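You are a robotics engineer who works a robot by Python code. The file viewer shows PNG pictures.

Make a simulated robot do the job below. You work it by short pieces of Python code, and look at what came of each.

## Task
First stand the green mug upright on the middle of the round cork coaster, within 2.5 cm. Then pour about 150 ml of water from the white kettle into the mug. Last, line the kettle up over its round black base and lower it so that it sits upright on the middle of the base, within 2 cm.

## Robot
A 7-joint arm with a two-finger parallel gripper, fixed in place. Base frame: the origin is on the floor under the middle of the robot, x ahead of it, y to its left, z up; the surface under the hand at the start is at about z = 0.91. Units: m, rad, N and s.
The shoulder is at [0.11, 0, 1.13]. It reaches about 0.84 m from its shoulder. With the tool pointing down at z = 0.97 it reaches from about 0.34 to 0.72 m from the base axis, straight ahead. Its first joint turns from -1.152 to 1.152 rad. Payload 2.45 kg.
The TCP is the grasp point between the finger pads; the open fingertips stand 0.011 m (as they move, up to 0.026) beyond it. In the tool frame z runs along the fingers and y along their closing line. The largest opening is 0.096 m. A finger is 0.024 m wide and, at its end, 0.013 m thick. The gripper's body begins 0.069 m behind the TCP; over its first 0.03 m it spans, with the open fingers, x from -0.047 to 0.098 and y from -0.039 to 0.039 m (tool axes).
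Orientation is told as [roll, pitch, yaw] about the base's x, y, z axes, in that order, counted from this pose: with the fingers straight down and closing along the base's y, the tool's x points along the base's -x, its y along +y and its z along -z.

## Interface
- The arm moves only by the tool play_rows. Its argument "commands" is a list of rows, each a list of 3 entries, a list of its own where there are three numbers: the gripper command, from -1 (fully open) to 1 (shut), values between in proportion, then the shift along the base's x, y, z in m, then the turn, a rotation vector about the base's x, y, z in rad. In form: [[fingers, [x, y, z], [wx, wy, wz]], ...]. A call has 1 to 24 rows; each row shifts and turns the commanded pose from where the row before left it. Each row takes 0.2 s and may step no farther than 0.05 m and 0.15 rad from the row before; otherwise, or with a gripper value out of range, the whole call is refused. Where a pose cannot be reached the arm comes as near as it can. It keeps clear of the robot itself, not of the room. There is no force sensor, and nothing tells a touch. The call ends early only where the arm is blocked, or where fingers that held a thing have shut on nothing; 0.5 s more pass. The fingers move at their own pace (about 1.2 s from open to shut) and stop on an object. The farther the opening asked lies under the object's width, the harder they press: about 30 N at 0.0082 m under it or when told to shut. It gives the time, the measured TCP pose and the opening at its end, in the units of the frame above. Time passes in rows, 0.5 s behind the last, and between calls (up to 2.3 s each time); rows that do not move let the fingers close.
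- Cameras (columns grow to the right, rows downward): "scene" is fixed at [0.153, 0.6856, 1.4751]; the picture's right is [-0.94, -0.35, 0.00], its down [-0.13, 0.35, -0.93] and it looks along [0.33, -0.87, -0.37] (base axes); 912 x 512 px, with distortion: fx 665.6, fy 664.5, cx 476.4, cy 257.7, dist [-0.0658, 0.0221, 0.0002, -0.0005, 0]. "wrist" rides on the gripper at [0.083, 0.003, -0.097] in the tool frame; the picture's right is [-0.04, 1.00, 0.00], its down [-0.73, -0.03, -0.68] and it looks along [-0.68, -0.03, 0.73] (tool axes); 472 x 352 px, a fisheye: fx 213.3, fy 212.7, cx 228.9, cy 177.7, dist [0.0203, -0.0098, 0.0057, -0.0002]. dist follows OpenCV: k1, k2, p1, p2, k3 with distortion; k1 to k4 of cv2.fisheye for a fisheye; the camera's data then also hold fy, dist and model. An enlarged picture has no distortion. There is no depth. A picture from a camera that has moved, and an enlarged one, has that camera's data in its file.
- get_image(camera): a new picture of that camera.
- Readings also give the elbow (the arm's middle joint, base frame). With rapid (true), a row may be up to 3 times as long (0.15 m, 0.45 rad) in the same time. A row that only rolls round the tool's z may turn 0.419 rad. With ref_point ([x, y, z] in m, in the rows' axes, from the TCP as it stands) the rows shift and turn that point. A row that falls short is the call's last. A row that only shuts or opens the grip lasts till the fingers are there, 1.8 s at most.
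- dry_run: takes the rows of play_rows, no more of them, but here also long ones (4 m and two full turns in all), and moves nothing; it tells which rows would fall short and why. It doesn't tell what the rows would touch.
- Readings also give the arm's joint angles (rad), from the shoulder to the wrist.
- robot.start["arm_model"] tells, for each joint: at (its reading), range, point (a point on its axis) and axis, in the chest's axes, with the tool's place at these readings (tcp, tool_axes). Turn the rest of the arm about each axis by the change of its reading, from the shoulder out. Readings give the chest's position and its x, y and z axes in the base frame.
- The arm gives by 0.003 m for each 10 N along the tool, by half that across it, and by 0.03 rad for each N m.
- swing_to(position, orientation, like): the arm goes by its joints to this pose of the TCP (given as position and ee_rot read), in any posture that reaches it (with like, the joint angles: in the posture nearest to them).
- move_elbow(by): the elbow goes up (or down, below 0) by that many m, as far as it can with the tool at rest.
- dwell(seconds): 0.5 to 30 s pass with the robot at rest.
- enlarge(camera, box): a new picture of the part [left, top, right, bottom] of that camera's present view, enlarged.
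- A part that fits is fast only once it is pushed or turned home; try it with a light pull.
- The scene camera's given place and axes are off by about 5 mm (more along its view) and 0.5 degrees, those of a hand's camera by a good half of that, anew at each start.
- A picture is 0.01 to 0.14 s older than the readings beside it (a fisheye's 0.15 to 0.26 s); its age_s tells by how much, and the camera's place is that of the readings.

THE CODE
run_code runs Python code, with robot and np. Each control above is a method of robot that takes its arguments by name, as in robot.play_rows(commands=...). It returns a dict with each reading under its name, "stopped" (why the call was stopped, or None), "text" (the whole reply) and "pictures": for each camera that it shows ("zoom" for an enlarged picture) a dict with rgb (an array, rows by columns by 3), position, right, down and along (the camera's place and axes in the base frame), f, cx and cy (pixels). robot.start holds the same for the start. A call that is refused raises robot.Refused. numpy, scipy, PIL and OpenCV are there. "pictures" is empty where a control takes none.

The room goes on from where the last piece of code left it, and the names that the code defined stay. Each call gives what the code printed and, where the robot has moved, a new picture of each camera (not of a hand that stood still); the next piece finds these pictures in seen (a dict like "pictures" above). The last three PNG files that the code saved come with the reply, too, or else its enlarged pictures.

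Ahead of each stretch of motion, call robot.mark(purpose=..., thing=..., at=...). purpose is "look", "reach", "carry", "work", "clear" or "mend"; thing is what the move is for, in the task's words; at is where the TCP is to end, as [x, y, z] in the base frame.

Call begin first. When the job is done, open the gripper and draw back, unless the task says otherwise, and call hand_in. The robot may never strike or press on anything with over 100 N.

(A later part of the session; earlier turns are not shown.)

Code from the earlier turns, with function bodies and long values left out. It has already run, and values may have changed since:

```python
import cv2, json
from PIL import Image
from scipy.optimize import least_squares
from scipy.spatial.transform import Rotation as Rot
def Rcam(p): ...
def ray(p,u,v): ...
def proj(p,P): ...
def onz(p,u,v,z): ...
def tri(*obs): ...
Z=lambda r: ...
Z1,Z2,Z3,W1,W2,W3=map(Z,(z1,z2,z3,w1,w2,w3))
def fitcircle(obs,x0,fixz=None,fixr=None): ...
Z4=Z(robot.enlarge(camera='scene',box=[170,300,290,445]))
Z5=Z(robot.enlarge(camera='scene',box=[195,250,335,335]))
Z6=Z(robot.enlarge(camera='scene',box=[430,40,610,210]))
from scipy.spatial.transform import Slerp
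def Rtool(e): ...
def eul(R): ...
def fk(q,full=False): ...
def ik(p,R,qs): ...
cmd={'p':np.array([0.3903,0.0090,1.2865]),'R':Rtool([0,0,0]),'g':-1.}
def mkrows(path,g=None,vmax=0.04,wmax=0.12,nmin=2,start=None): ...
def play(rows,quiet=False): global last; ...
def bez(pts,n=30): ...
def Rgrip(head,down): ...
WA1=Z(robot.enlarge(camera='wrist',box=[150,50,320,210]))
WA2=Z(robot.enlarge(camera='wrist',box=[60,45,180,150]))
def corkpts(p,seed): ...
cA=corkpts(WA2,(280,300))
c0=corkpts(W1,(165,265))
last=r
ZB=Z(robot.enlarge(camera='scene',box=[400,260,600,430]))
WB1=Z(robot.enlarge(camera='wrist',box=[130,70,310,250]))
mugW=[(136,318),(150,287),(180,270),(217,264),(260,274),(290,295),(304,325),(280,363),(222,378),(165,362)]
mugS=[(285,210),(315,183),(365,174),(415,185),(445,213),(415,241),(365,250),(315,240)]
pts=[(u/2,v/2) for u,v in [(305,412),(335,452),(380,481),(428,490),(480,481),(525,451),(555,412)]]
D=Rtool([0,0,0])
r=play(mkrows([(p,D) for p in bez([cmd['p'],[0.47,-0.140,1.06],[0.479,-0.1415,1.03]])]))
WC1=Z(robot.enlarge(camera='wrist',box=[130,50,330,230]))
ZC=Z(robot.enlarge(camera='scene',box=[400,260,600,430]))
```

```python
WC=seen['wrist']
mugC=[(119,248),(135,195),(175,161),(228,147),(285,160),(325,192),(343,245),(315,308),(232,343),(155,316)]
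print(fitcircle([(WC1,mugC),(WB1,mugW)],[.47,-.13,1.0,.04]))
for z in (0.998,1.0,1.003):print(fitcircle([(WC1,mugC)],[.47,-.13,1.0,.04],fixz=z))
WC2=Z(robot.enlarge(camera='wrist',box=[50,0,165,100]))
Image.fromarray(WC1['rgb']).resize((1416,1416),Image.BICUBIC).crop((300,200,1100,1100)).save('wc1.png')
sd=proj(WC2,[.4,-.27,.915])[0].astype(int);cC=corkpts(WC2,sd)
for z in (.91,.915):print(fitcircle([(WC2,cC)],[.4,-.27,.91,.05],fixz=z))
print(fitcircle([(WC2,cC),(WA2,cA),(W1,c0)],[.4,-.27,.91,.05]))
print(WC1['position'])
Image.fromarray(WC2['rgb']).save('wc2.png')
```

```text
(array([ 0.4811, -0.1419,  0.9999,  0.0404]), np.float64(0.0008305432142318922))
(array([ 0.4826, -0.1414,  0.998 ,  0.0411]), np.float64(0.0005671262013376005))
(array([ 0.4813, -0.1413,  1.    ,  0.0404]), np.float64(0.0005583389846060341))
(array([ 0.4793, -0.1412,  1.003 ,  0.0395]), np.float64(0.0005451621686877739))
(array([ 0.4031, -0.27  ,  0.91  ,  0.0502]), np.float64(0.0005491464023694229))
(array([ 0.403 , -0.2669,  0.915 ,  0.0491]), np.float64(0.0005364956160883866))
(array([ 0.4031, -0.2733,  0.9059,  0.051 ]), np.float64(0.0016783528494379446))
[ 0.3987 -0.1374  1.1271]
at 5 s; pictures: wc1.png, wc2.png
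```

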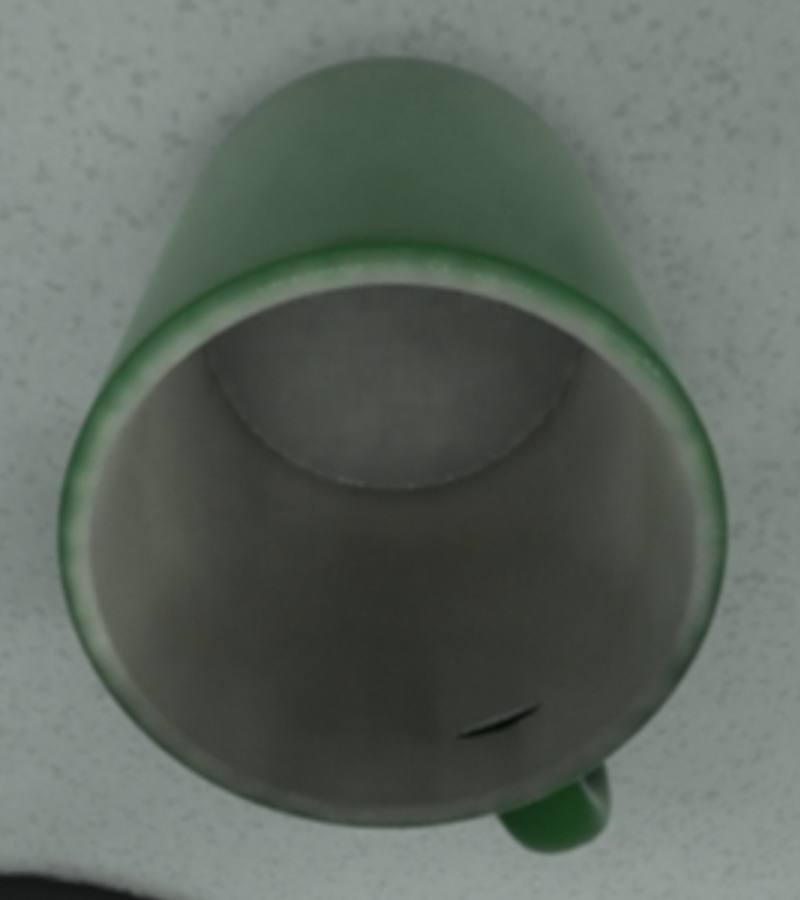

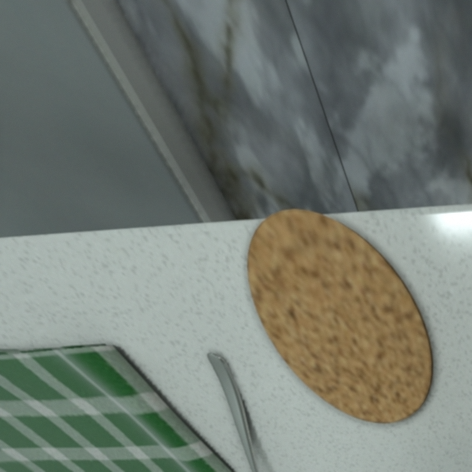

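```python
pts=[((u+300)/3-.33,(v+200)/3-.33) for u,v in [(208,358),(240,425),(300,470),(390,490),(480,472),(545,425),(582,355)]]
for z in (.908,.910,.912,.914,.916):print(z,[round(float(np.hypot(*(onz(WC1,u,v,z)[:2]-[.4813,-.1413]))),4) for u,v in pts])
pts=[((u+300)/3-.33,(v+200)/3-.33) for u,v in [(250,112),(310,72),(390,56),(470,72),(530,112)]]
for z in (.904,.908,.912):print('out',z,[round(float(np.hypot(*(onz(WC1,u,v,z)[:2]-[.4813,-.1413]))),4) for u,v in pts])
robot.mark(purpose='reach',thing='green mug',at=[0.481,-0.1415,0.982])
rows=mkrows([(cmd['p']+[0,-0.0012,-0.047],D)],vmax=0.025)+[[1,[0,0,0],[0,0,0]]]
r=play(rows)
ZD=Z(robot.enlarge(camera='scene',box=[400,260,600,430]))
```

```text
0.908 [0.0357, 0.0375, 0.0374, 0.0367, 0.0368, 0.0366, 0.0354]
0.91 [0.0352, 0.0367, 0.0364, 0.0356, 0.0357, 0.0358, 0.0349]
0.912 [0.0347, 0.0359, 0.0354, 0.0345, 0.0347, 0.035, 0.0344]
0.914 [0.0342, 0.0351, 0.0344, 0.0335, 0.0337, 0.0343, 0.0339]
0.916 [0.0337, 0.0343, 0.0334, 0.0324, 0.0328, 0.0335, 0.0335]
out 0.904 [0.0378, 0.0377, 0.0374, 0.0372, 0.0368]
out 0.908 [0.0382, 0.0384, 0.0382, 0.0379, 0.0373]
out 0.912 [0.0387, 0.0391, 0.039, 0.0387, 0.0379]
t 7.4 pos [0.4791, -0.142, 0.9828] rot [0.002, 0.003, 0.0] gap 0.0771 q [0.222, 0.494, -0.183, 1.922, 0.129, 0.74, -0.478] | cmd [ 0.479  -0.1427  0.983 ] [0. 0. 0.]
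at 7 s; pictures: scene, wrist, 033_zoom.png
```

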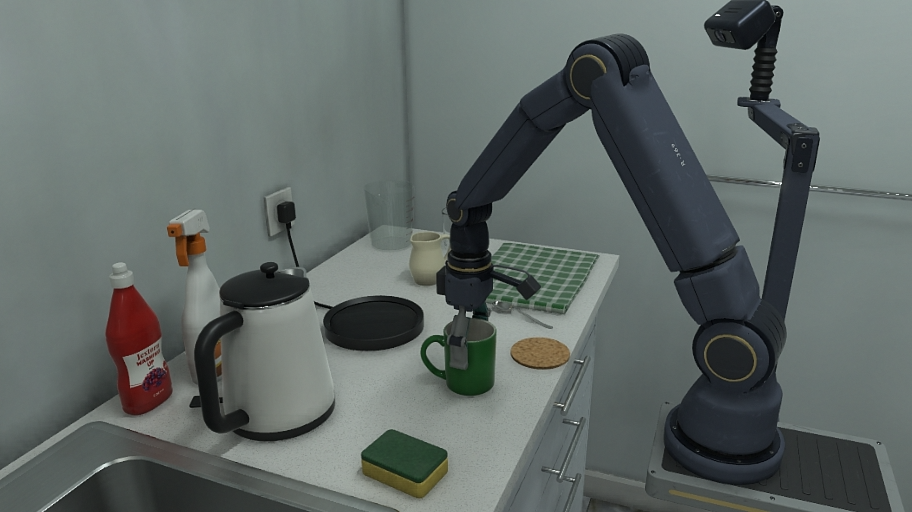

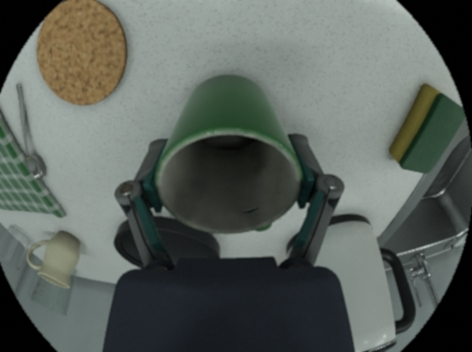

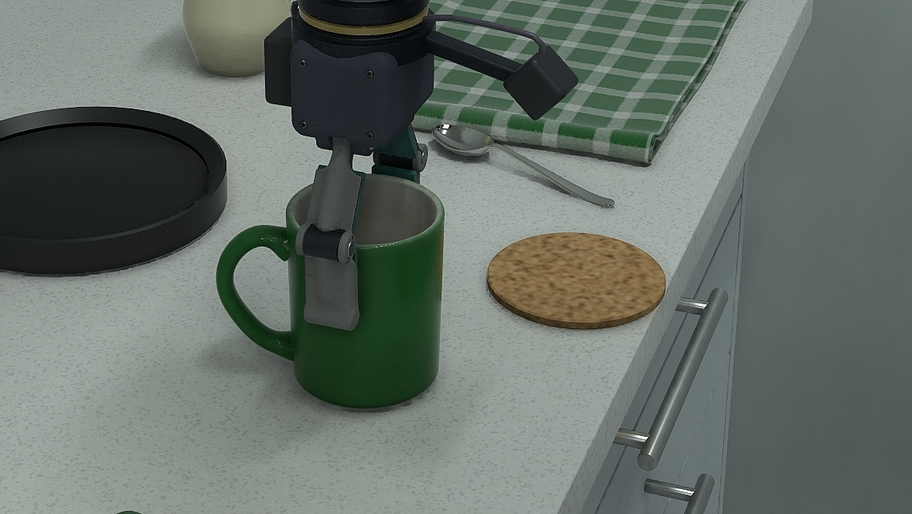

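```python
robot.mark(purpose='carry',thing='green mug',at=[0.400,-0.2705,0.9875])
p0=cmd['p'].copy();pe=np.array([0.400,-0.2705,1.002])
pp=bez([p0,p0+[0,0,0.06],pe+[0,0,0.045],pe],40)
sm=lambda t:(lambda u:u*u*(3-2*u))(np.clip(t,0,1))
path=[(p,Rtool([0,0,-0.4*sm((i+1)/40*1.2-0.1)])) for i,p in enumerate(pp)]
rows=mkrows(path,vmax=0.03);print(len(rows),robot.dry_run(commands=rows)['text'])
r=play(rows)
ZE=Z(robot.enlarge(camera='scene',box=[400,260,600,430]))
WE1=Z(robot.enlarge(camera='wrist',box=[130,40,330,240]))
```

```text
9 every row is in reach
t 9.6 pos [0.4, -0.2717, 1.001] rot [0.001, 0.002, -0.4] gap 0.0771 q [0.492, 0.469, -0.325, 1.897, 0.201, 0.808, -0.522] | cmd [ 0.4    -0.2705  1.002 ] [ 0.   0.  -0.4]
at 10 s; pictures: scene, wrist, 037_zoom.png, 038_zoom.png
```

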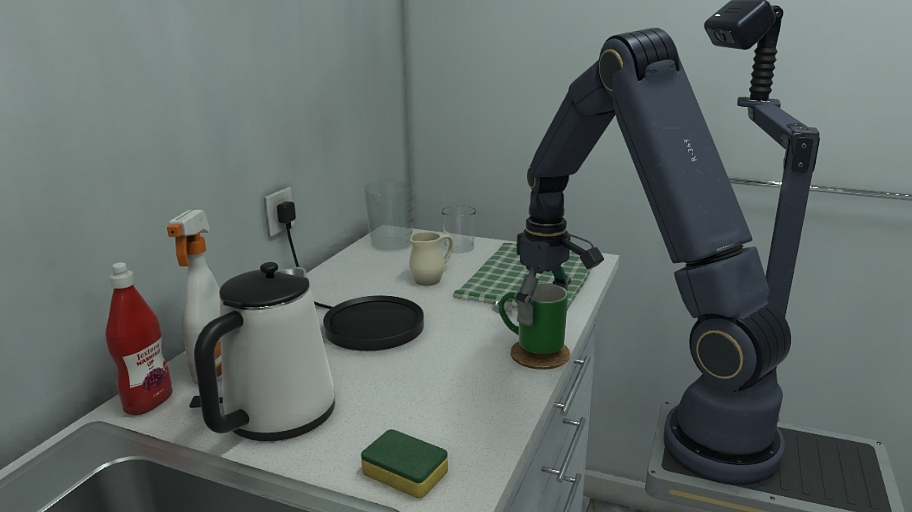

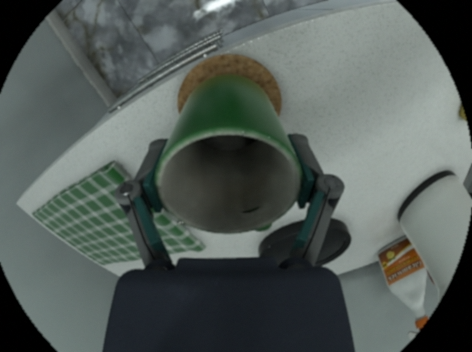

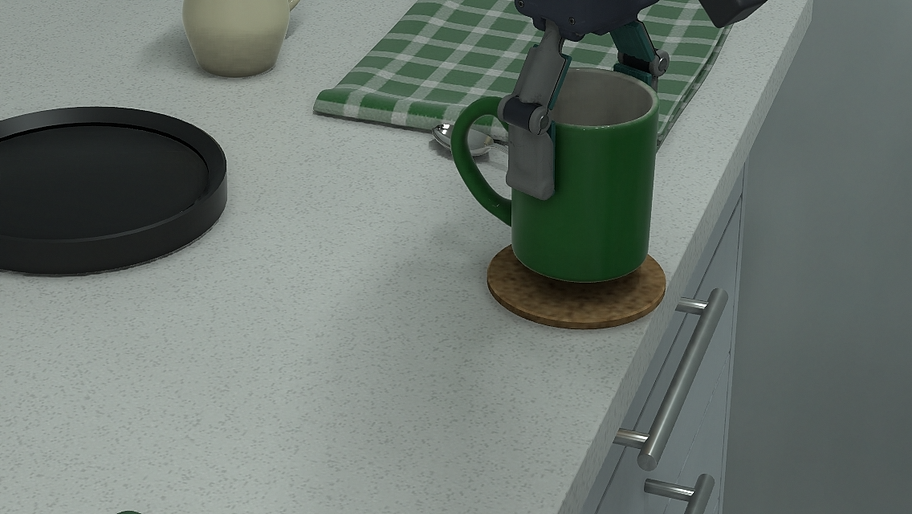

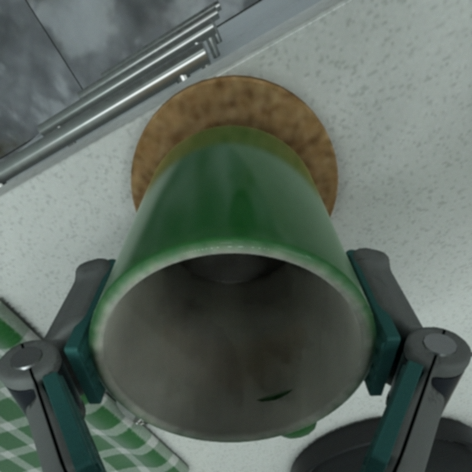

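```python
robot.mark(purpose='carry',thing='green mug',at=[0.4012,-0.2695,0.9872])
r=play(mkrows([([0.4012,-0.2695,0.9872],cmd['R'])],vmax=0.009))
ZF=Z(robot.enlarge(camera='scene',box=[470,275,610,385]))
robot.mark(purpose='clear',thing='green mug',at=[0.4012,-0.2695,0.9872])
r=play([[-1,[0,0,0],[0,0,0]]])
ZG=Z(robot.enlarge(camera='scene',box=[470,275,610,385]))
```

```text
t 10.7 pos [0.4006, -0.2696, 0.989] rot [-0.001, 0.002, -0.4] gap 0.0771 q [0.499, 0.499, -0.314, 1.908, 0.213, 0.77, -0.531] | cmd [ 0.4012 -0.2695  0.9872] [ 0.   0.  -0.4]
t 11.6 pos [0.4018, -0.2702, 0.9883] rot [-0.001, 0.003, -0.4] gap 0.0958 q [0.497, 0.503, -0.314, 1.906, 0.215, 0.768, -0.529] | cmd [ 0.4012 -0.2695  0.9872] [ 0.   0.  -0.4]
at 12 s; pictures: scene, wrist, 041_zoom.png, 043_zoom.png
```

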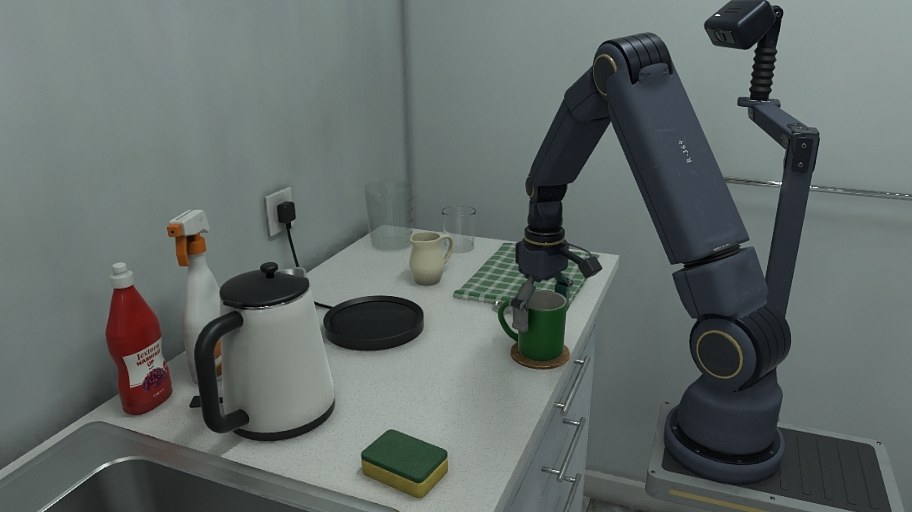

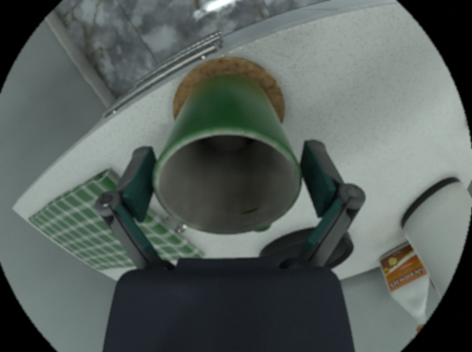

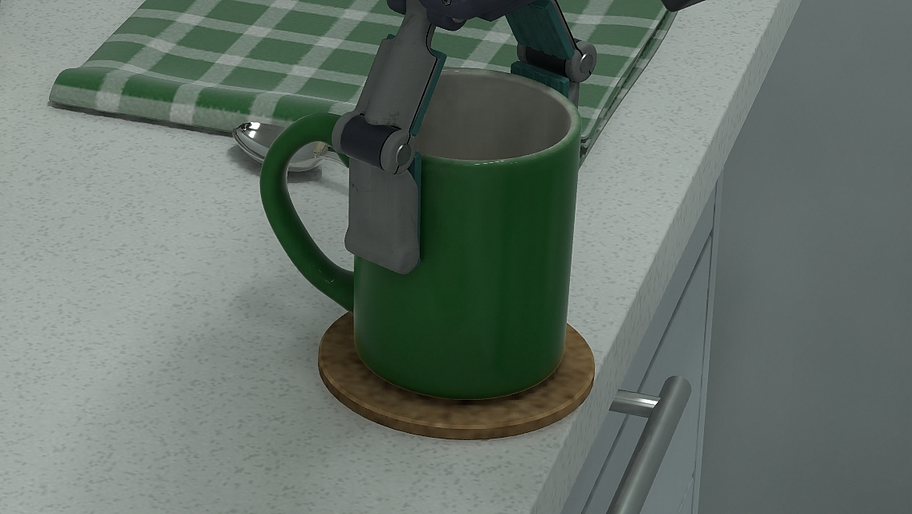

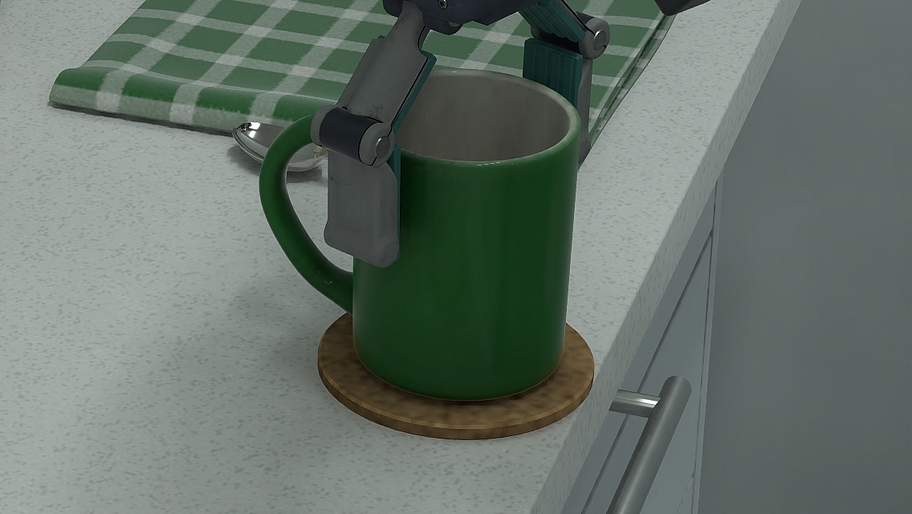

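```python
WG=seen['wrist']
pG=np.array(last['position']);RG=Rtool(last['ee_rot'])
TC_p=RG.T@(WG['position']-pG);TC_R=Rcam(WG)@RG   # camera in tool frame
print(TC_p,TC_R)
def wristcam(p,R):
    c=dict(WG);c['position']=p+R@np.array([0.083,0.003,-0.097]);M=TC_R@R.T;c['right'],c['down'],c['along']=M;return c
rx=lambda a:Rot.from_euler('x',a,degrees=True).as_matrix()
rz=lambda a:Rot.from_euler('z',a,degrees=True).as_matrix()
# kettle frame: origin bottom centre, handle +y, spout -y
LIP=np.array([0,-0.079,0.2]);GR=np.array([0,0.117,0.12])
def vis(beta,dn,tilt,h,side,depth,back=0.015):
    Rk=rx(tilt);o=np.array([side,back,h])-Rk@LIP
    c=wristcam(o+Rk@GR,Rk@Rgrip(np.radians(-beta),np.radians(dn)))
    a=np.radians(np.arange(0,360,3));P=np.c_[.0355*np.cos(a),.0355*np.sin(a),-depth+0*a]
    uv=proj(c,P);ok=(uv[:,0]>2)&(np.hypot(uv[:,0]-229,uv[:,1]-178)<246)
    C=c['position'];t=depth/(C[2]+depth);E=P+(C-P)*t;ok&=np.hypot(E[:,0],E[:,1])<.036
    for s in np.linspace(.1,.9,60):
        K=(P+(C-P)*s-o)@Rk;ok&=~((K[:,2]>0)&(K[:,2]<.205)&(np.hypot(K[:,0],K[:,1])<np.interp(K[:,2],[0.015,.195],[.076,.06])))
    return ok.sum()*3
for beta in (0,8,15,22):
    for h,side in ((.035,0),(.035,.008),(.055,0),(.055,.008)):
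        print(beta,h,side,[[int(vis(beta,46,t,h,side,d)) for d in (.075,.062,.05)] for t in (50,60,70,80)])
```

```text
[ 0.0836  0.0029 -0.0971] [[-0.0401  0.9992 -0.0012]
 [-0.7331 -0.0302 -0.6795]
 [-0.6789 -0.0263  0.7337]]
0 0.035 0 [[0, 0, 0], [0, 0, 0], [0, 0, 0], [0, 0, 0]]
0 0.035 0.008 [[0, 0, 0], [0, 0, 0], [0, 0, 0], [0, 0, 0]]
0 0.055 0 [[0, 0, 0], [0, 0, 0], [0, 0, 0], [0, 0, 0]]
0 0.055 0.008 [[0, 0, 0], [0, 0, 0], [0, 0, 0], [0, 0, 0]]
8 0.035 0 [[0, 0, 3], [0, 15, 27], [27, 36, 39], [42, 39, 42]]
8 0.035 0.008 [[0, 0, 18], [0, 30, 30], [39, 39, 42], [48, 48, 51]]
8 0.055 0 [[0, 0, 24], [21, 27, 27], [33, 33, 36], [45, 45, 48]]
8 0.055 0.008 [[0, 12, 21], [27, 24, 27], [36, 36, 39], [51, 48, 48]]
15 0.035 0 [[0, 0, 0], [0, 6, 18], [18, 24, 27], [27, 30, 30]]
15 0.035 0.008 [[0, 0, 12], [6, 24, 33], [36, 39, 42], [45, 48, 45]]
15 0.055 0 [[0, 0, 12], [12, 24, 30], [33, 36, 39], [42, 45, 45]]
15 0.055 0.008 [[0, 6, 30], [30, 39, 48], [51, 51, 57], [60, 60, 60]]
22 0.035 0 [[0, 0, 0], [0, 0, 9], [9, 15, 15], [18, 18, 18]]
22 0.035 0.008 [[0, 0, 3], [0, 15, 24], [24, 30, 33], [33, 36, 36]]
22 0.055 0 [[0, 0, 0], [0, 9, 18], [21, 27, 27], [30, 30, 30]]
22 0.055 0.008 [[0, 0, 18], [18, 27, 33], [39, 42, 42], [45, 48, 48]]
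at 12 s; pictures: none, as the robot has not moved
```

```python
RK=Rgrip(np.radians(-13),np.radians(46))
p0=cmd['p'].copy();Ra=cmd['R'].copy();pre=np.array([0.630,0.158,1.06])
p1=p0+[0,0,0.04]
pp=bez([p1,p1+[0,0,0.13],[0.50,0.16,1.14],pre],60)
sl=Slerp([0,1],Rot.from_matrix([Ra,RK]))
path=[(p1,Ra)]+[(p,sl(sm((i+1)/60*1.25-0.05)).as_matrix()) for i,p in enumerate(pp)]
k=36;print(path[k][0],eul(path[k][1]))
print(robot.dry_run(commands=mkrows(path))['text'])
robot.mark(purpose='reach',thing='white kettle',at=[0.712,0.139,1.025])
r=play(mkrows(path[:k+1],vmax=0.04))
WH=robot.get_image(camera='wrist')['pictures']['wrist']
def boxat(c,P,hw,hh=None):
    u,v=proj(c,P)[0];hh=hh or hw;H,W=c['rgb'].shape[:2]
    return [int(max(0,u-hw)),int(max(0,v-hh)),int(min(W,u+hw)),int(min(H,v+hh))]
WH1=Z(robot.enlarge(camera='wrist',box=boxat(WH,[.709,.045,1.01],75)))
WH2=Z(robot.enlarge(camera='wrist',box=boxat(WH,[.704,-.03,1.095],38)))
WH3=Z(robot.enlarge(camera='wrist',box=boxat(WH,[.704,-.254,.92],50,35)))
```

```text
[0.4933 0.0084 1.1205] [ 0.0138 -0.6022 -0.2713]
every row is in reach
t 14.6 pos [0.4931, 0.0076, 1.1199] rot [0.017, -0.602, -0.274] gap 0.0958 q [0.045, -0.054, 0.18, 2.26, -0.518, 0.417, 0.827] | cmd [0.4933 0.0084 1.1205] [ 0.0138 -0.6022 -0.2713]
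at 15 s; pictures: scene, wrist, 048_zoom.png, 049_zoom.png, 050_zoom.png
```

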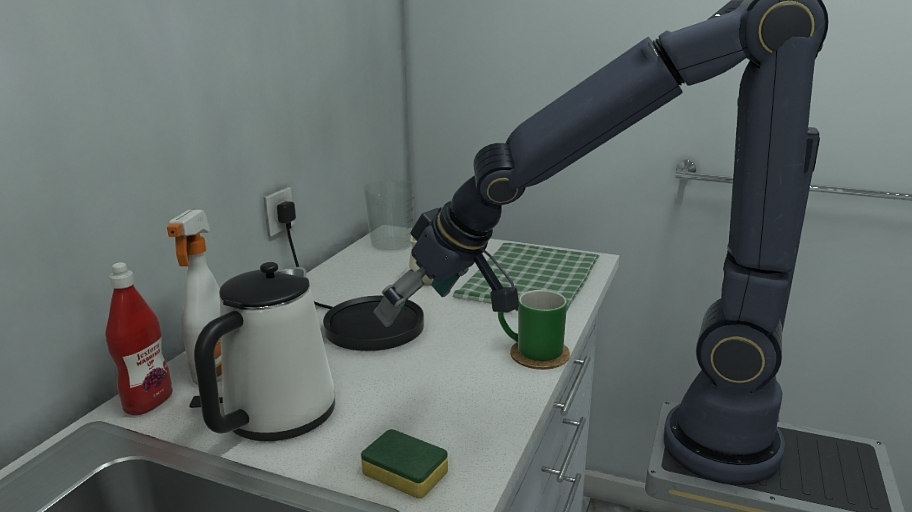

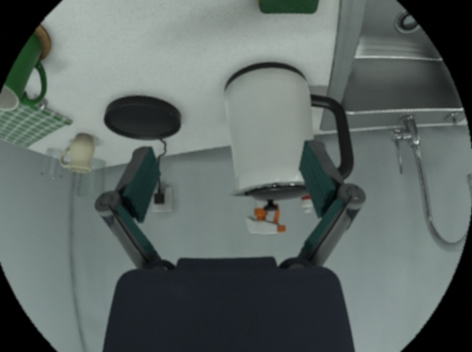

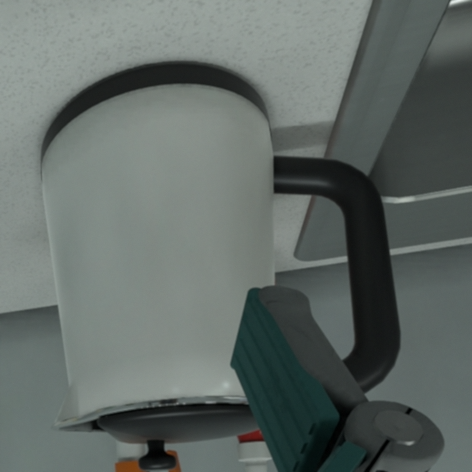

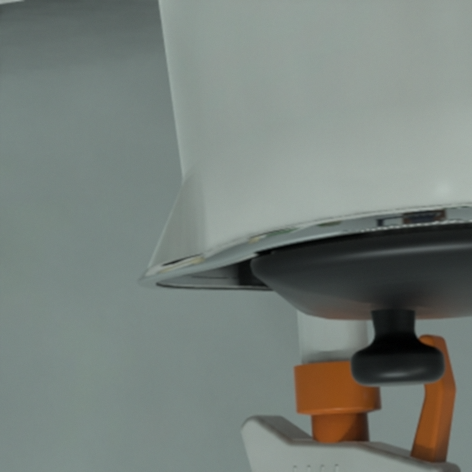

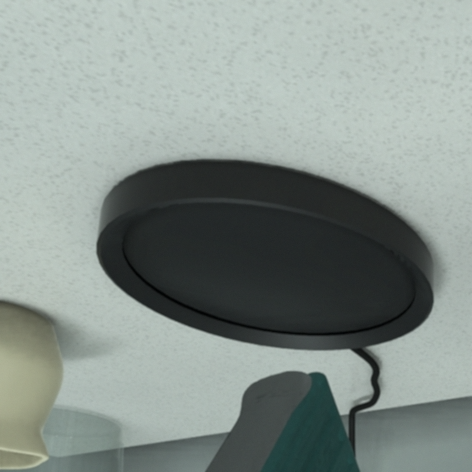

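```python
print('lip',tri((WH2,139,281),(W2,63,345)))
print('knob',tri((WH2,398,365),(W2,173,382)))
print('h bot corner',tri((WH1,352,190),(W2,349,187)))
print('h bot root',tri((WH1,274,175),(W2,287,172)))
print('foot top',fitcircle([(WH1,[(42,160),(70,121),(110,98),(150,86),(190,83),(230,90),(262,112)]),(W2,[(90,128),(110,98),(145,77),(185,70),(230,79),(262,100),(280,130)])],[.7,.02,.92,.08]))
baseH=[(96,247),(115,218),(160,202),(210,198),(280,206),(350,230),(410,263),(434,300),(400,338),(330,349),(250,343),(180,322),(125,290)]
print('base top',fitcircle([(WH3,baseH),(W3,[(111,225),(367,280),(290,346),(340,215)])],[.7,-.25,.93,.08]))
rows=mkrows(path[k+1:],g=0.04,vmax=0.04)
print(robot.dry_run(commands=rows)['text'])
r=play(rows)
WI=robot.get_image(camera='wrist')['pictures']['wrist']
WI1=Z(robot.enlarge(camera='wrist',box=boxat(WI,[.712,.115,1.02],85)))
WI2=Z(robot.enlarge(camera='wrist',box=boxat(WI,[.709,.03,1.01],90)))
ZI=Z(robot.enlarge(camera='scene',box=[170,260,400,460]))
```

```text
lip (array([ 0.7065, -0.057 ,  1.1048]), [0.0001, 0.0001])
knob (array([0.7086, 0.01  , 1.1312]), [0.0003, 0.0003])
h bot corner (array([0.707 , 0.1414, 0.9728]), [0.0004, 0.0004])
h bot root (array([0.7117, 0.0999, 0.9496]), [0.0003, 0.0003])
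foot top (array([0.7032, 0.0224, 0.9317, 0.0752]), np.float64(0.0008566565870058718))
base top (array([ 0.7041, -0.2508,  0.9366,  0.0877]), np.float64(0.00326779538924285))
every row is in reach
t 16.6 pos [0.6303, 0.1572, 1.058] rot [-0.001, -0.765, -0.223] gap 0.0457 q [-0.237, 0.531, 0.304, 1.805, -1.358, 0.616, 1.773] | cmd [0.63  0.158 1.06 ] [ 0.     -0.7679 -0.2269]
at 17 s; pictures: scene, wrist, 055_zoom.png, 056_zoom.png, 057_zoom.png
```

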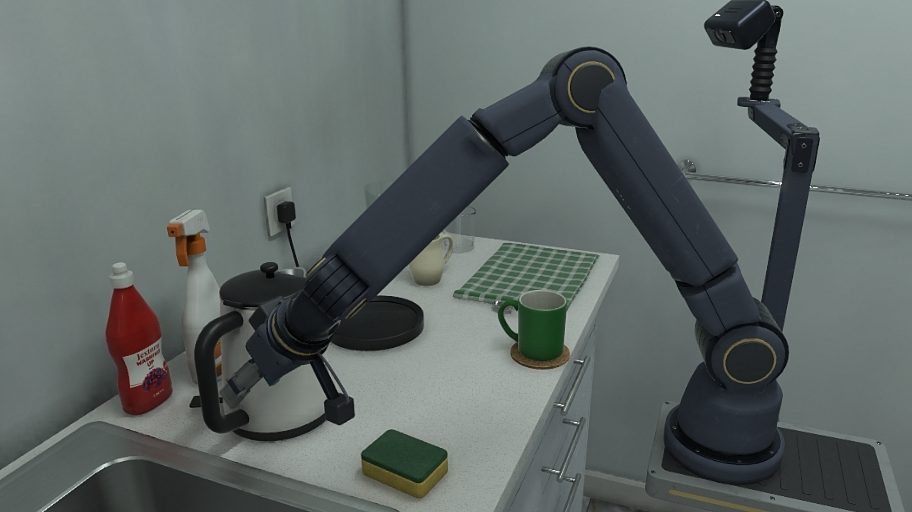

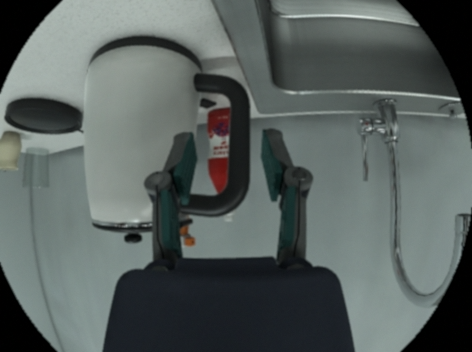

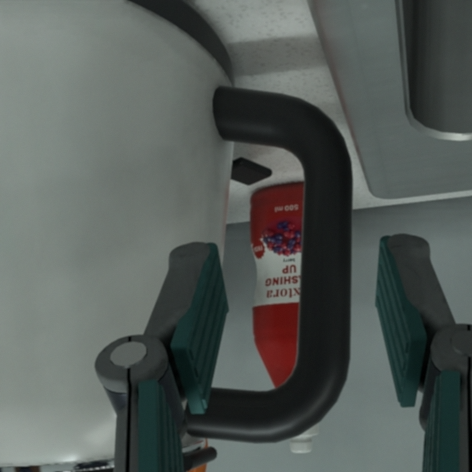

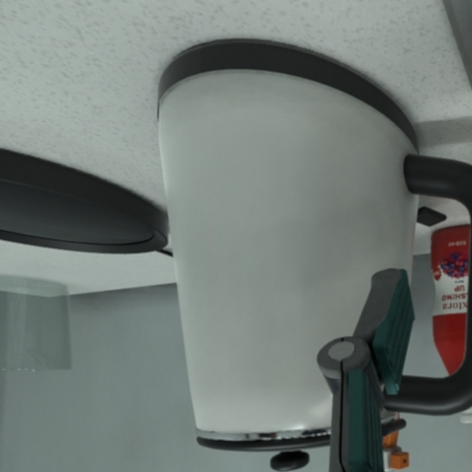

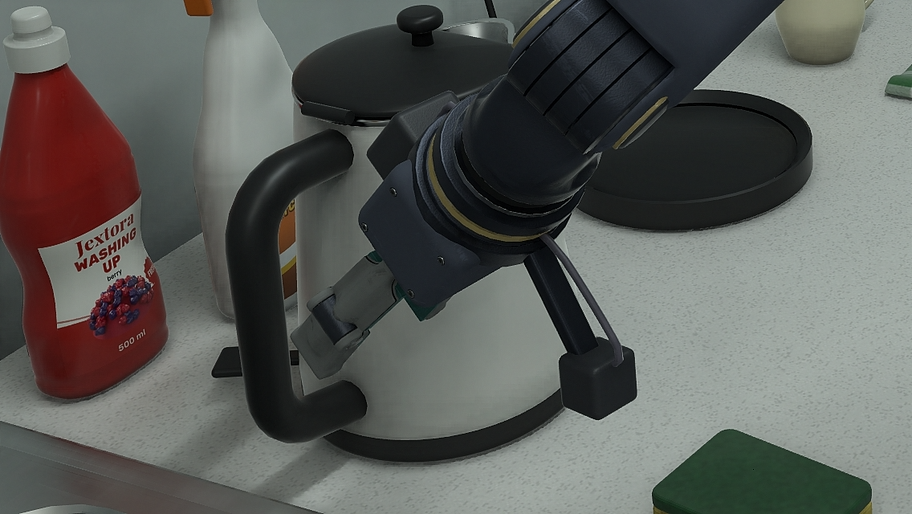

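```python
def linefit(obs):
    def f(x):
        A=np.array([x[0],x[1],1.025]);d=np.array([0,x[2],1.]);d/=np.linalg.norm(d);res=[]
        for p,pts,w in obs:
            for u,v in pts:
                o,e=ray(p,u,v);n=np.cross(d,e);n/=np.linalg.norm(n);res.append(w*(abs(n@(A-o))-x[3]))
        return res
    s=least_squares(f,[.712,.14,0,.012]);return s.x,s.fun.round(4)
obs=[(WI1,[(304,190),(353,190),(301,330),(351,330)],1),(WH1,[(346,230),(387,228),(354,320),(398,320)],1),(W2,[(348,225),(380,220),(358,285),(393,282)],.5),(Z4,[(332,210),(404,210),(355,370),(420,360)],.3)]
print(linefit(obs));print(linefit(obs[:3]))
def onx(p,u,v,x):
    o,d=ray(p,u,v);return o+d*(x-o[0])/d[0]
for n,uv in dict(topbar_under=(240,391),topbar_top=(250,441),inner_corner_top=(292,381),bar_in_top=(300,350),bar_in_bot=(304,175),botbar_top=(260,144),botbar_under=(260,90),body1=(231,170),body2=(224,250),topbar_under2=(215,389)).items():print(n,onx(WI1,*uv,.711))
print('foot top',fitcircle([(WH1,[(42,160),(70,121),(110,98),(150,86),(190,83),(230,90),(262,112)]),(WI2,[(160,108),(180,82),(210,71),(245,68),(290,75),(340,92),(385,118),(410,143)]),(W2,[(90,128),(110,98),(145,77),(185,70),(230,79),(262,100),(280,130)])],[.7,.02,.92,.08]))
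print('knob',tri((WH2,398,365),(W2,173,382),(WI2,290,461)))
def conefit(obs):
    def f(x):
        res=[];zs=np.linspace(.9,1.12,200)
        for p,pts in obs:
            for u,v in pts:
                o,d=ray(p,u,v);t=np.linspace(.1,1.2,1500);P=o+t[:,None]*d
                res.append((np.hypot(P[:,0]-x[0],P[:,1]-x[1])-(x[2]+x[3]*(P[:,2]-1.0))).min())
        return res
    s=least_squares(f,[.707,.022,.068,-.09]);return s.x,s.fun.round(4)
print(conefit([(WI2,[(161,150),(173,260),(184,340),(194,410),(416,235)]),(WH1,[(46,220),(57,300),(68,370),(274,220),(275,270)]),(WH2,[(160,20),(180,160)])]))
```

```text
(array([ 0.7178,  0.1467, -0.0594,  0.0109]), array([-0.0006,  0.0004, -0.0012,  0.0011,  0.0003, -0.0007,  0.001 , -0.0007, -0.0003,  0.0005, -0.0001,  0.0003, -0.0013,  0.0016, -0.0015,  0.0015]))
(array([ 0.7204,  0.147 , -0.0573,  0.011 ]), array([ 0.0002, -0.0003, -0.0002,  0.0003, -0.0002, -0.0002,  0.0006, -0.0004, -0.0005,  0.0007, -0.0003,  0.0005]))
topbar_under [0.711  0.1082 1.077 ]
topbar_top [0.711  0.1124 1.0989]
inner_corner_top [0.711  0.1321 1.0732]
bar_in_top [0.711 0.136 1.06 ]
bar_in_bot [0.711  0.14   0.9837]
botbar_top [0.711  0.1201 0.9668]
botbar_under [0.711  0.1207 0.9419]
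body1 [0.711  0.1059 0.9768]
body2 [0.711  0.1018 1.0133]
topbar_under2 [0.711  0.0962 1.0759]
foot top (array([0.7114, 0.0224, 0.927 , 0.0776]), np.float64(0.0030764217791935944))
knob (array([0.7125, 0.0103, 1.1302]), [0.0008, 0.0014, 0.0012])
(array([ 0.719 ,  0.0209,  0.0729, -0.1052]), array([ 0.0002,  0.0005, -0.0003, -0.0011, -0.0008, -0.0008,  0.0002, -0.    ,  0.0004,  0.0005,  0.0004,  0.0008]))
at 17 s; pictures: none, as the robot has not moved
```

```python
r=robot.dwell(seconds=0.5);last=r;print(r['position'],r['ee_rot'],r['finger_gap'])
WJ=robot.get_image(camera='wrist')['pictures']['wrist']
WJ1=Z(robot.enlarge(camera='wrist',box=boxat(WI,[.712,.115,1.02],85)))
WJ2=Z(robot.enlarge(camera='wrist',box=boxat(WI,[.709,.03,1.01],90)))
ZJ=Z(robot.enlarge(camera='scene',box=[170,300,290,445]))
print(WI['position'],WJ['position'],WI['along'],WJ['along'])
pJ=np.array(r['position']);RJ=Rtool(r['ee_rot']);gp=r['finger_gap']/2
def mark_img(p,P,name,scale=1,col=(255,0,0)):
    im=cv2.resize(p['rgb'],None,fx=scale,fy=scale,interpolation=cv2.INTER_CUBIC).copy()
    for u,v in proj(p,P):
        if abs(u)<5000 and abs(v)<5000: cv2.circle(im,(int(round((u+.5)*scale-.5)),int(round((v+.5)*scale-.5))),1,col,-1)
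    Image.fromarray(im).save(name)
F=[pJ+RJ@np.array([sx*.012,y,z]) for sx in(-1,1) for y in (gp+.013,) for z in np.linspace(-.02,.0235,8)]
mark_img(ZJ,F,'zj.png')
F=[pJ+RJ@np.array([sx*.012,y,z]) for sx in(-1,1) for y in (gp,-gp) for z in np.linspace(-.02,.0235,8)]
mark_img(WJ1,F,'wj1.png',2)
Image.fromarray(WJ2['rgb']).resize((944,944),Image.BICUBIC).save('wj2.png')
```

```text
[0.6296, 0.1554, 1.0603] [-0.001, -0.765, -0.223] 0.0457
[0.5074 0.1892 1.0723] [0.5061 0.1882 1.073 ] [ 0.9663 -0.2508 -0.0578] [ 0.9669 -0.2489 -0.0572]
at 17 s; pictures: scene, wrist, zj.png, wj1.png, wj2.png
```

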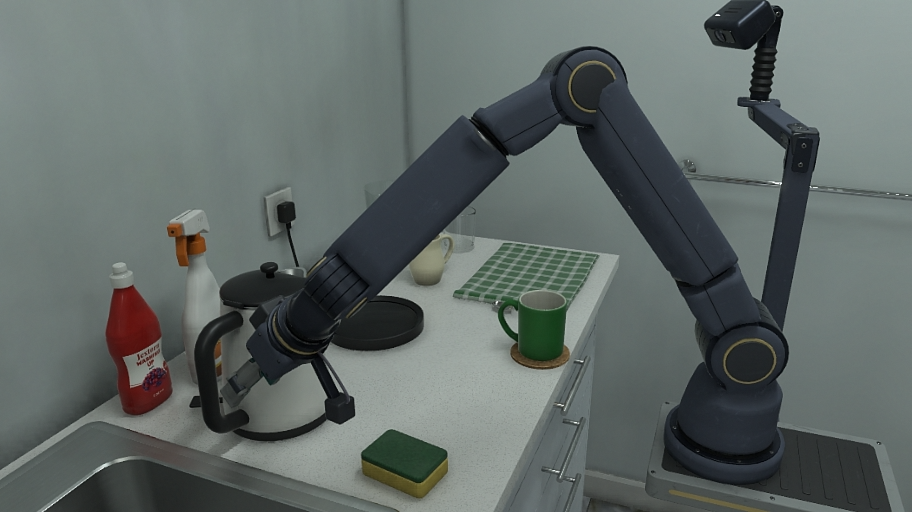

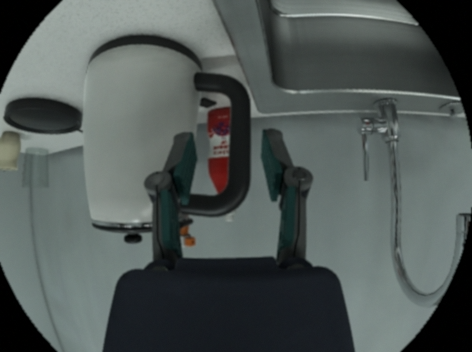

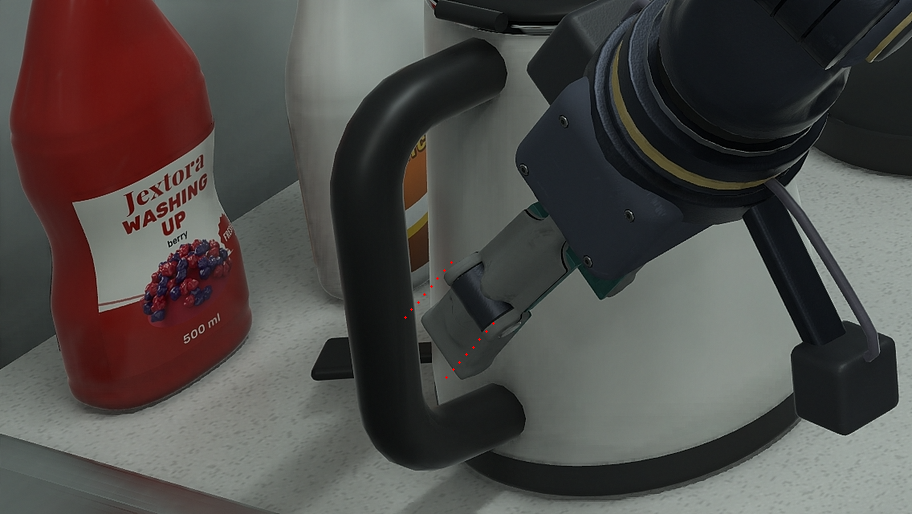

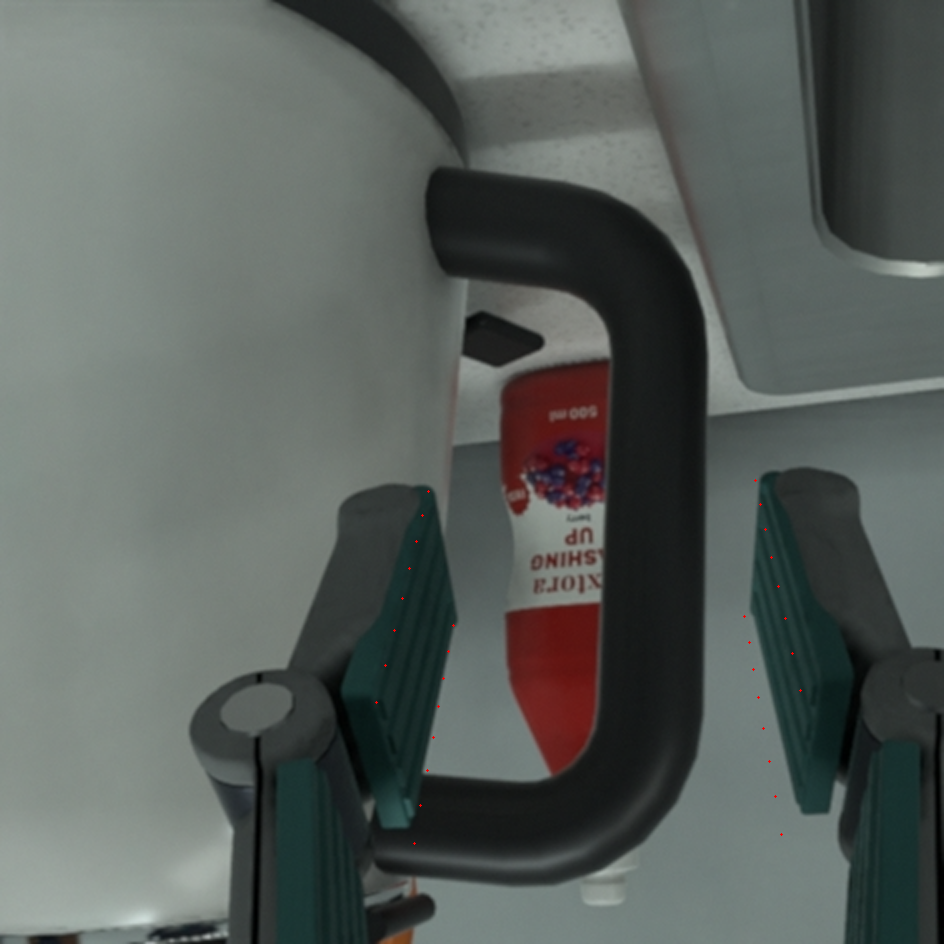

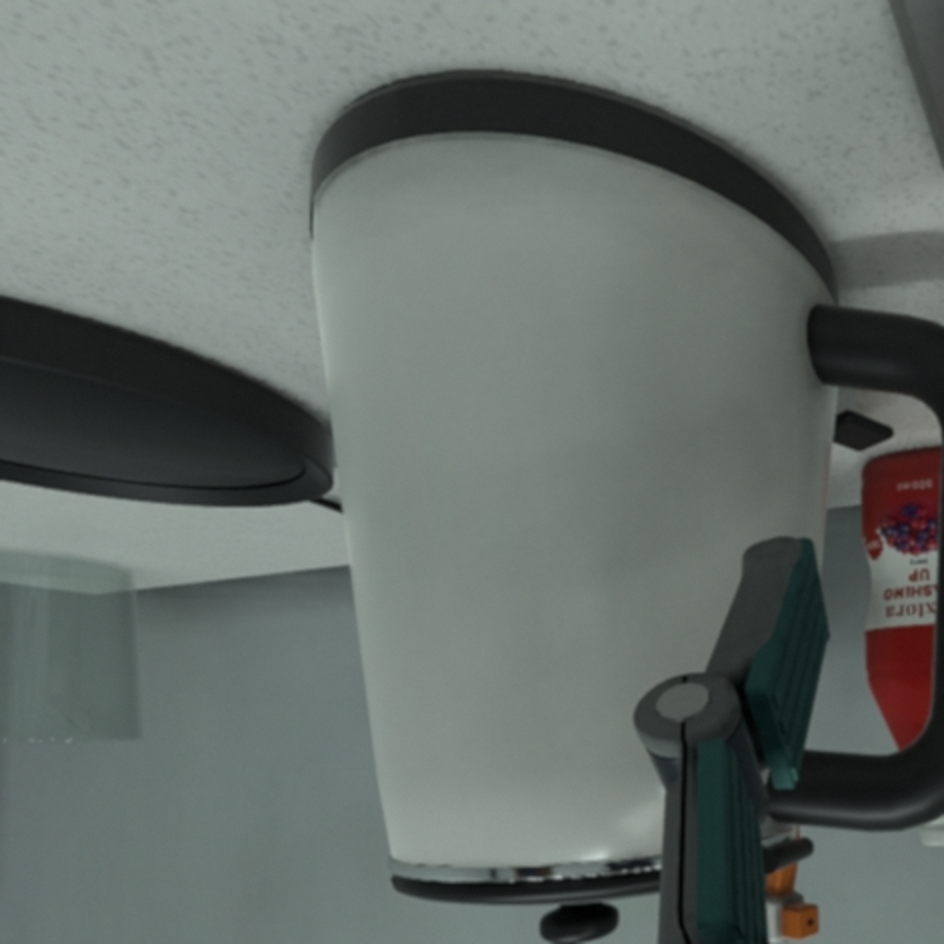

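```python
cal=[(Z6,[.3896+.012,.0094-.048,1.2753],(387,410)),(Z6,[.3896-.012,.0094-.048,1.2753],(447,415)),
(ZB,[.3926+.012,-.1188-.048,1.05],(524,133)),(ZB,[.3926-.012,-.1188-.048,1.05],(573,137)),
(ZC,[.4805+.012,-.1405-.048,1.018],(372,141)),(ZC,[.4805-.012,-.1405-.048,1.018],(417,146)),
(ZJ,pJ+RJ@np.array([-.012,gp+.013,.0235]),(420,316)),(ZJ,pJ+RJ@np.array([.012,gp+.013,.0235]),(460,380))]
def adj(p,x):
    c=dict(p);M=Rot.from_rotvec(x[:3]).as_matrix();c['position']=np.array(p['position'])+x[3:]
    for k_ in('right','down','along'):c[k_]=M@np.array(p[k_])
    return c
def f(x):
    res=[]
    for p,P,uv in cal: res+=list((proj(adj(p,x),P)[0]-uv)/p['f']/0.0012)
    return np.r_[res,x[:3]/0.006,x[3:]/0.004]
s=least_squares(f,np.zeros(6));XS=s.x;print(XS,s.fun.round(1))
SC=lambda p:adj(p,XS)
h=lambda L:[(u/2-.25,v/2-.25) for u,v in L]
obs=[(WJ1,h([(609,380),(708,380),(600,660),(704,660)]),1),(WH1,[(346,230),(387,228),(354,320),(398,320)],.5),(W2,[(348,225),(380,220),(358,285),(393,282)],.5),(SC(Z4),[(332,210),(404,210),(355,370),(420,360)],1)]
print('bar',linefit(obs))
print('cone',conefit([(WJ2,h([(318,290),(342,520),(362,660),(386,820),(832,470)])),(WH1,[(46,220),(68,370),(274,220)]),(SC(Z4),[(425,50),(430,200),(434,350),(765,40),(793,170),(820,290)])]))
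print('foot top',fitcircle([(SC(Z4),[(490,451),(580,466),(680,452),(760,414),(810,368)]),(WJ2,h([(318,192),(360,153),(420,135),(480,130),(580,143),(680,181),(760,230),(820,288)]))],[.7,.02,.92,.08]))
print('foot bot',fitcircle([(SC(Z4),[(490,479),(590,496),(680,483),(760,445),(810,398)]),(WJ2,h([(322,135),(360,99),(420,77),(490,71),(580,84),(680,127),(760,184),(820,252)]))],[.7,.02,.91,.08]))
print('knob',tri((WJ2,289.5,461.5),(SC(Z5),484,103),(WH2,398,365)))
print('switch tip',tri((WJ2,271,171),(SC(Z4),313,375)))
print('base top',fitcircle([(SC(Z3),[(257,262),(480,151),(687,228),(430,343),(350,175),(620,172)]),(WH3,baseH)],[.7,-.25,.93,.08]))
print('mug (was 0.481,-0.1415,1.0)',fitcircle([(SC(ZB),mugS)],[.47,-.13,1.0,.04],fixz=1.0))
for n,uv in dict(topbar_under=(240,390),topbar_top=(255,442),inner_corner_top=(292,379),botbar_top=(260,141)).items():print(n,onx(WJ1,*uv,.714))
```

```text
[-0.0002 -0.0012  0.0052  0.0002  0.      0.0007] [ 0.8 -0.1 -0.1  0.1 -0.1 -1.6 -0.9 -0.1  0.5  0.3 -0.2  1.2 -0.2  0.9  0.1 -0.7 -0.  -0.2  0.9  0.1  0.   0.2]
bar (array([ 0.7175,  0.1467, -0.0571,  0.0112]), array([-0.0002, -0.0002,  0.    ,  0.0005,  0.0001, -0.0005,  0.0004, -0.0006, -0.0004,  0.0004, -0.0001,  0.0001,  0.0003,  0.0004, -0.0003, -0.0003]))
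cone (array([ 0.7134,  0.0217,  0.0712, -0.1105]), array([-0.0004,  0.0005, -0.0002, -0.0012,  0.0013,  0.0002,  0.0015,  0.0007, -0.0006, -0.0008, -0.0006,  0.0005, -0.0003, -0.0005]))
foot top (array([0.7235, 0.0114, 0.9164, 0.0805]), np.float64(0.0013701574461563587))
foot bot (array([0.7195, 0.0148, 0.9039, 0.0785]), np.float64(0.0017367016890700998))
knob (array([0.7117, 0.0103, 1.1314]), [0.0006, 0.0002, 0.0005])
switch tip (array([0.5174, 0.27  , 1.1182]), [0.0699, 0.0699])
base top (array([ 0.714 , -0.2592,  0.9298,  0.09  ]), np.float64(0.0037544324462124856))
mug (was 0.481,-0.1415,1.0) (array([ 0.4815, -0.1476,  1.    ,  0.04  ]), np.float64(0.0016629046963767269))
topbar_under [0.714  0.106  1.0775]
topbar_top [0.714  0.1126 1.1007]
inner_corner_top [0.714  0.1304 1.0732]
botbar_top [0.714  0.118  0.9641]
at 17 s; pictures: none, as the robot has not moved
```

```python
GR=np.array([0,0.124,0.13])
for dn in (46,51): print(dn,[[int(vis(11,dn,t,.04,.005,d)) for d in (.075,.062,.05)] for t in (50,60,70,80)])
RG_=rz(-1.8)@rx(3.3)@Rgrip(np.radians(-11),np.radians(51))
barP=np.array([0.7175,0.1467-0.057*0.008,1.033]);pg=barP-0.005*RG_[:,2]
p0=cmd['p'].copy();sl=Slerp([0,1],Rot.from_matrix([cmd['R'],RG_]))
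back=np.array([-0.975,0.222,0.3])
pp=bez([p0,pg+back*0.06,pg+back*0.04,pg],30)
path=[(p,sl(sm((i+1)/18)).as_matrix()) for i,p in enumerate(pp)]
rows=mkrows(path,vmax=0.02);print(pg,len(rows),robot.dry_run(commands=rows)['text'])
robot.mark(purpose='reach',thing='white kettle',at=pg.tolist())
r=play(rows)
WK1=Z(robot.enlarge(camera='wrist',box=[130,50,330,270]))
ZK=Z(robot.enlarge(camera='scene',box=[170,300,290,445]))
```

```text
46 [[0, 0, 21], [18, 30, 39], [42, 42, 45], [48, 48, 45]]
51 [[0, 9, 24], [24, 30, 36], [36, 36, 39], [45, 45, 45]]
[0.7144 0.1467 1.0369] 7 every row is in reach
t 18.8 pos [0.7154, 0.1455, 1.0361] rot [0.073, -0.667, -0.269] gap 0.0457 q [-0.091, 0.773, 0.394, 1.424, -1.098, 0.614, 1.358] | cmd [0.7144 0.1467 1.0369] [ 0.0721 -0.6684 -0.2684]
at 19 s; pictures: scene, wrist, 067_zoom.png, 068_zoom.png
```

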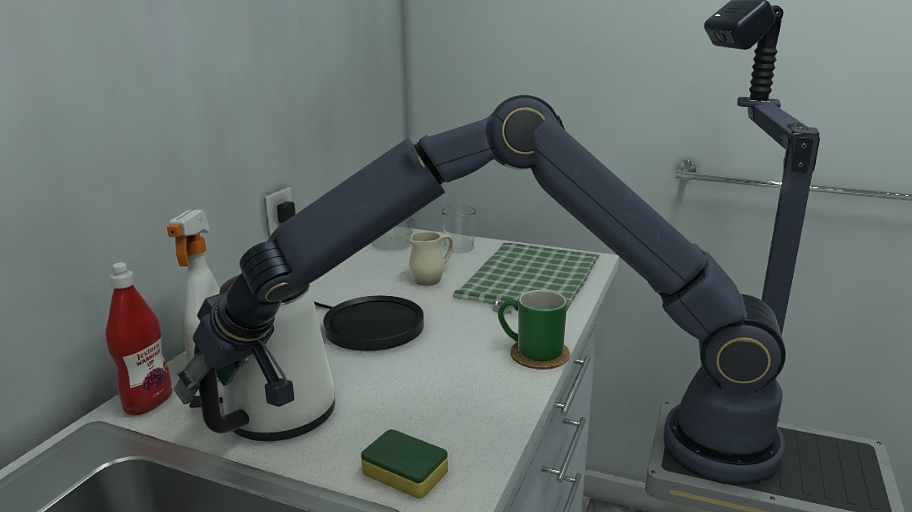

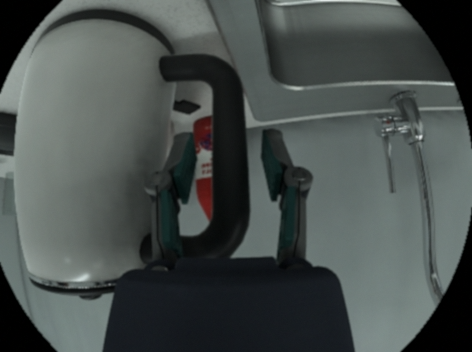

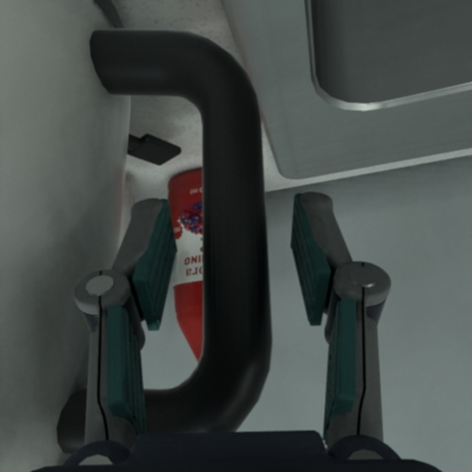

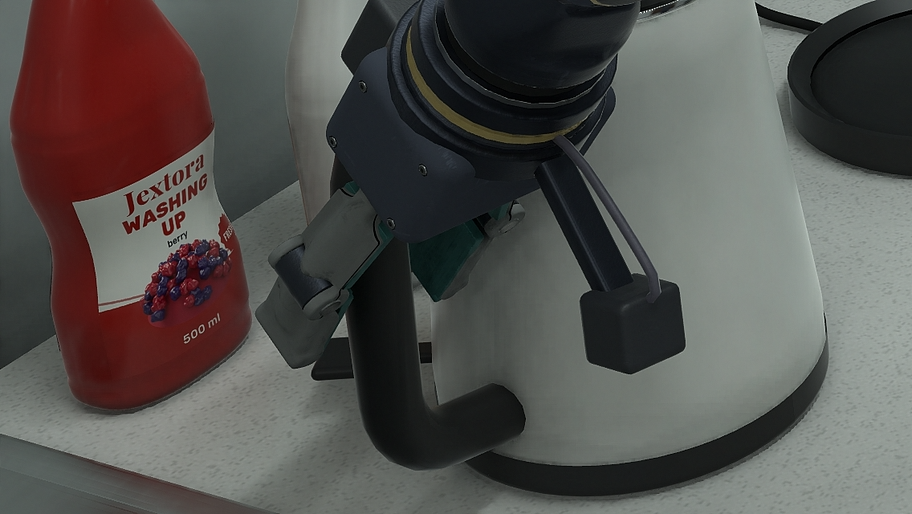

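```python
r=play([[1,[0,0,0],[0,0,0]]])
pL=np.array(r['position']);RL=Rtool(r['ee_rot'])
WL=robot.get_image(camera='wrist')['pictures']['wrist']
WL1=Z(robot.enlarge(camera='wrist',box=[130,50,330,270]))
WL2=Z(robot.enlarge(camera='wrist',box=[20,0,200,110]))
WL3=Z(robot.enlarge(camera='wrist',box=[15,240,135,320]))
ZL=Z(robot.enlarge(camera='scene',box=[170,300,290,445]))
Image.fromarray(np.hstack([WL1['rgb'],WL2['rgb'],WL3['rgb']])).save('wl.png');Image.fromarray(ZL['rgb']).save('zl.png')
```

```text
t 20.0 pos [0.7152, 0.1458, 1.0361] rot [0.073, -0.667, -0.269] gap 0.0228 q [-0.093, 0.771, 0.393, 1.424, -1.1, 0.613, 1.36] | cmd [0.7144 0.1467 1.0369] [ 0.0721 -0.6684 -0.2684]
at 20 s; pictures: scene, wrist, wl.png, zl.png
```

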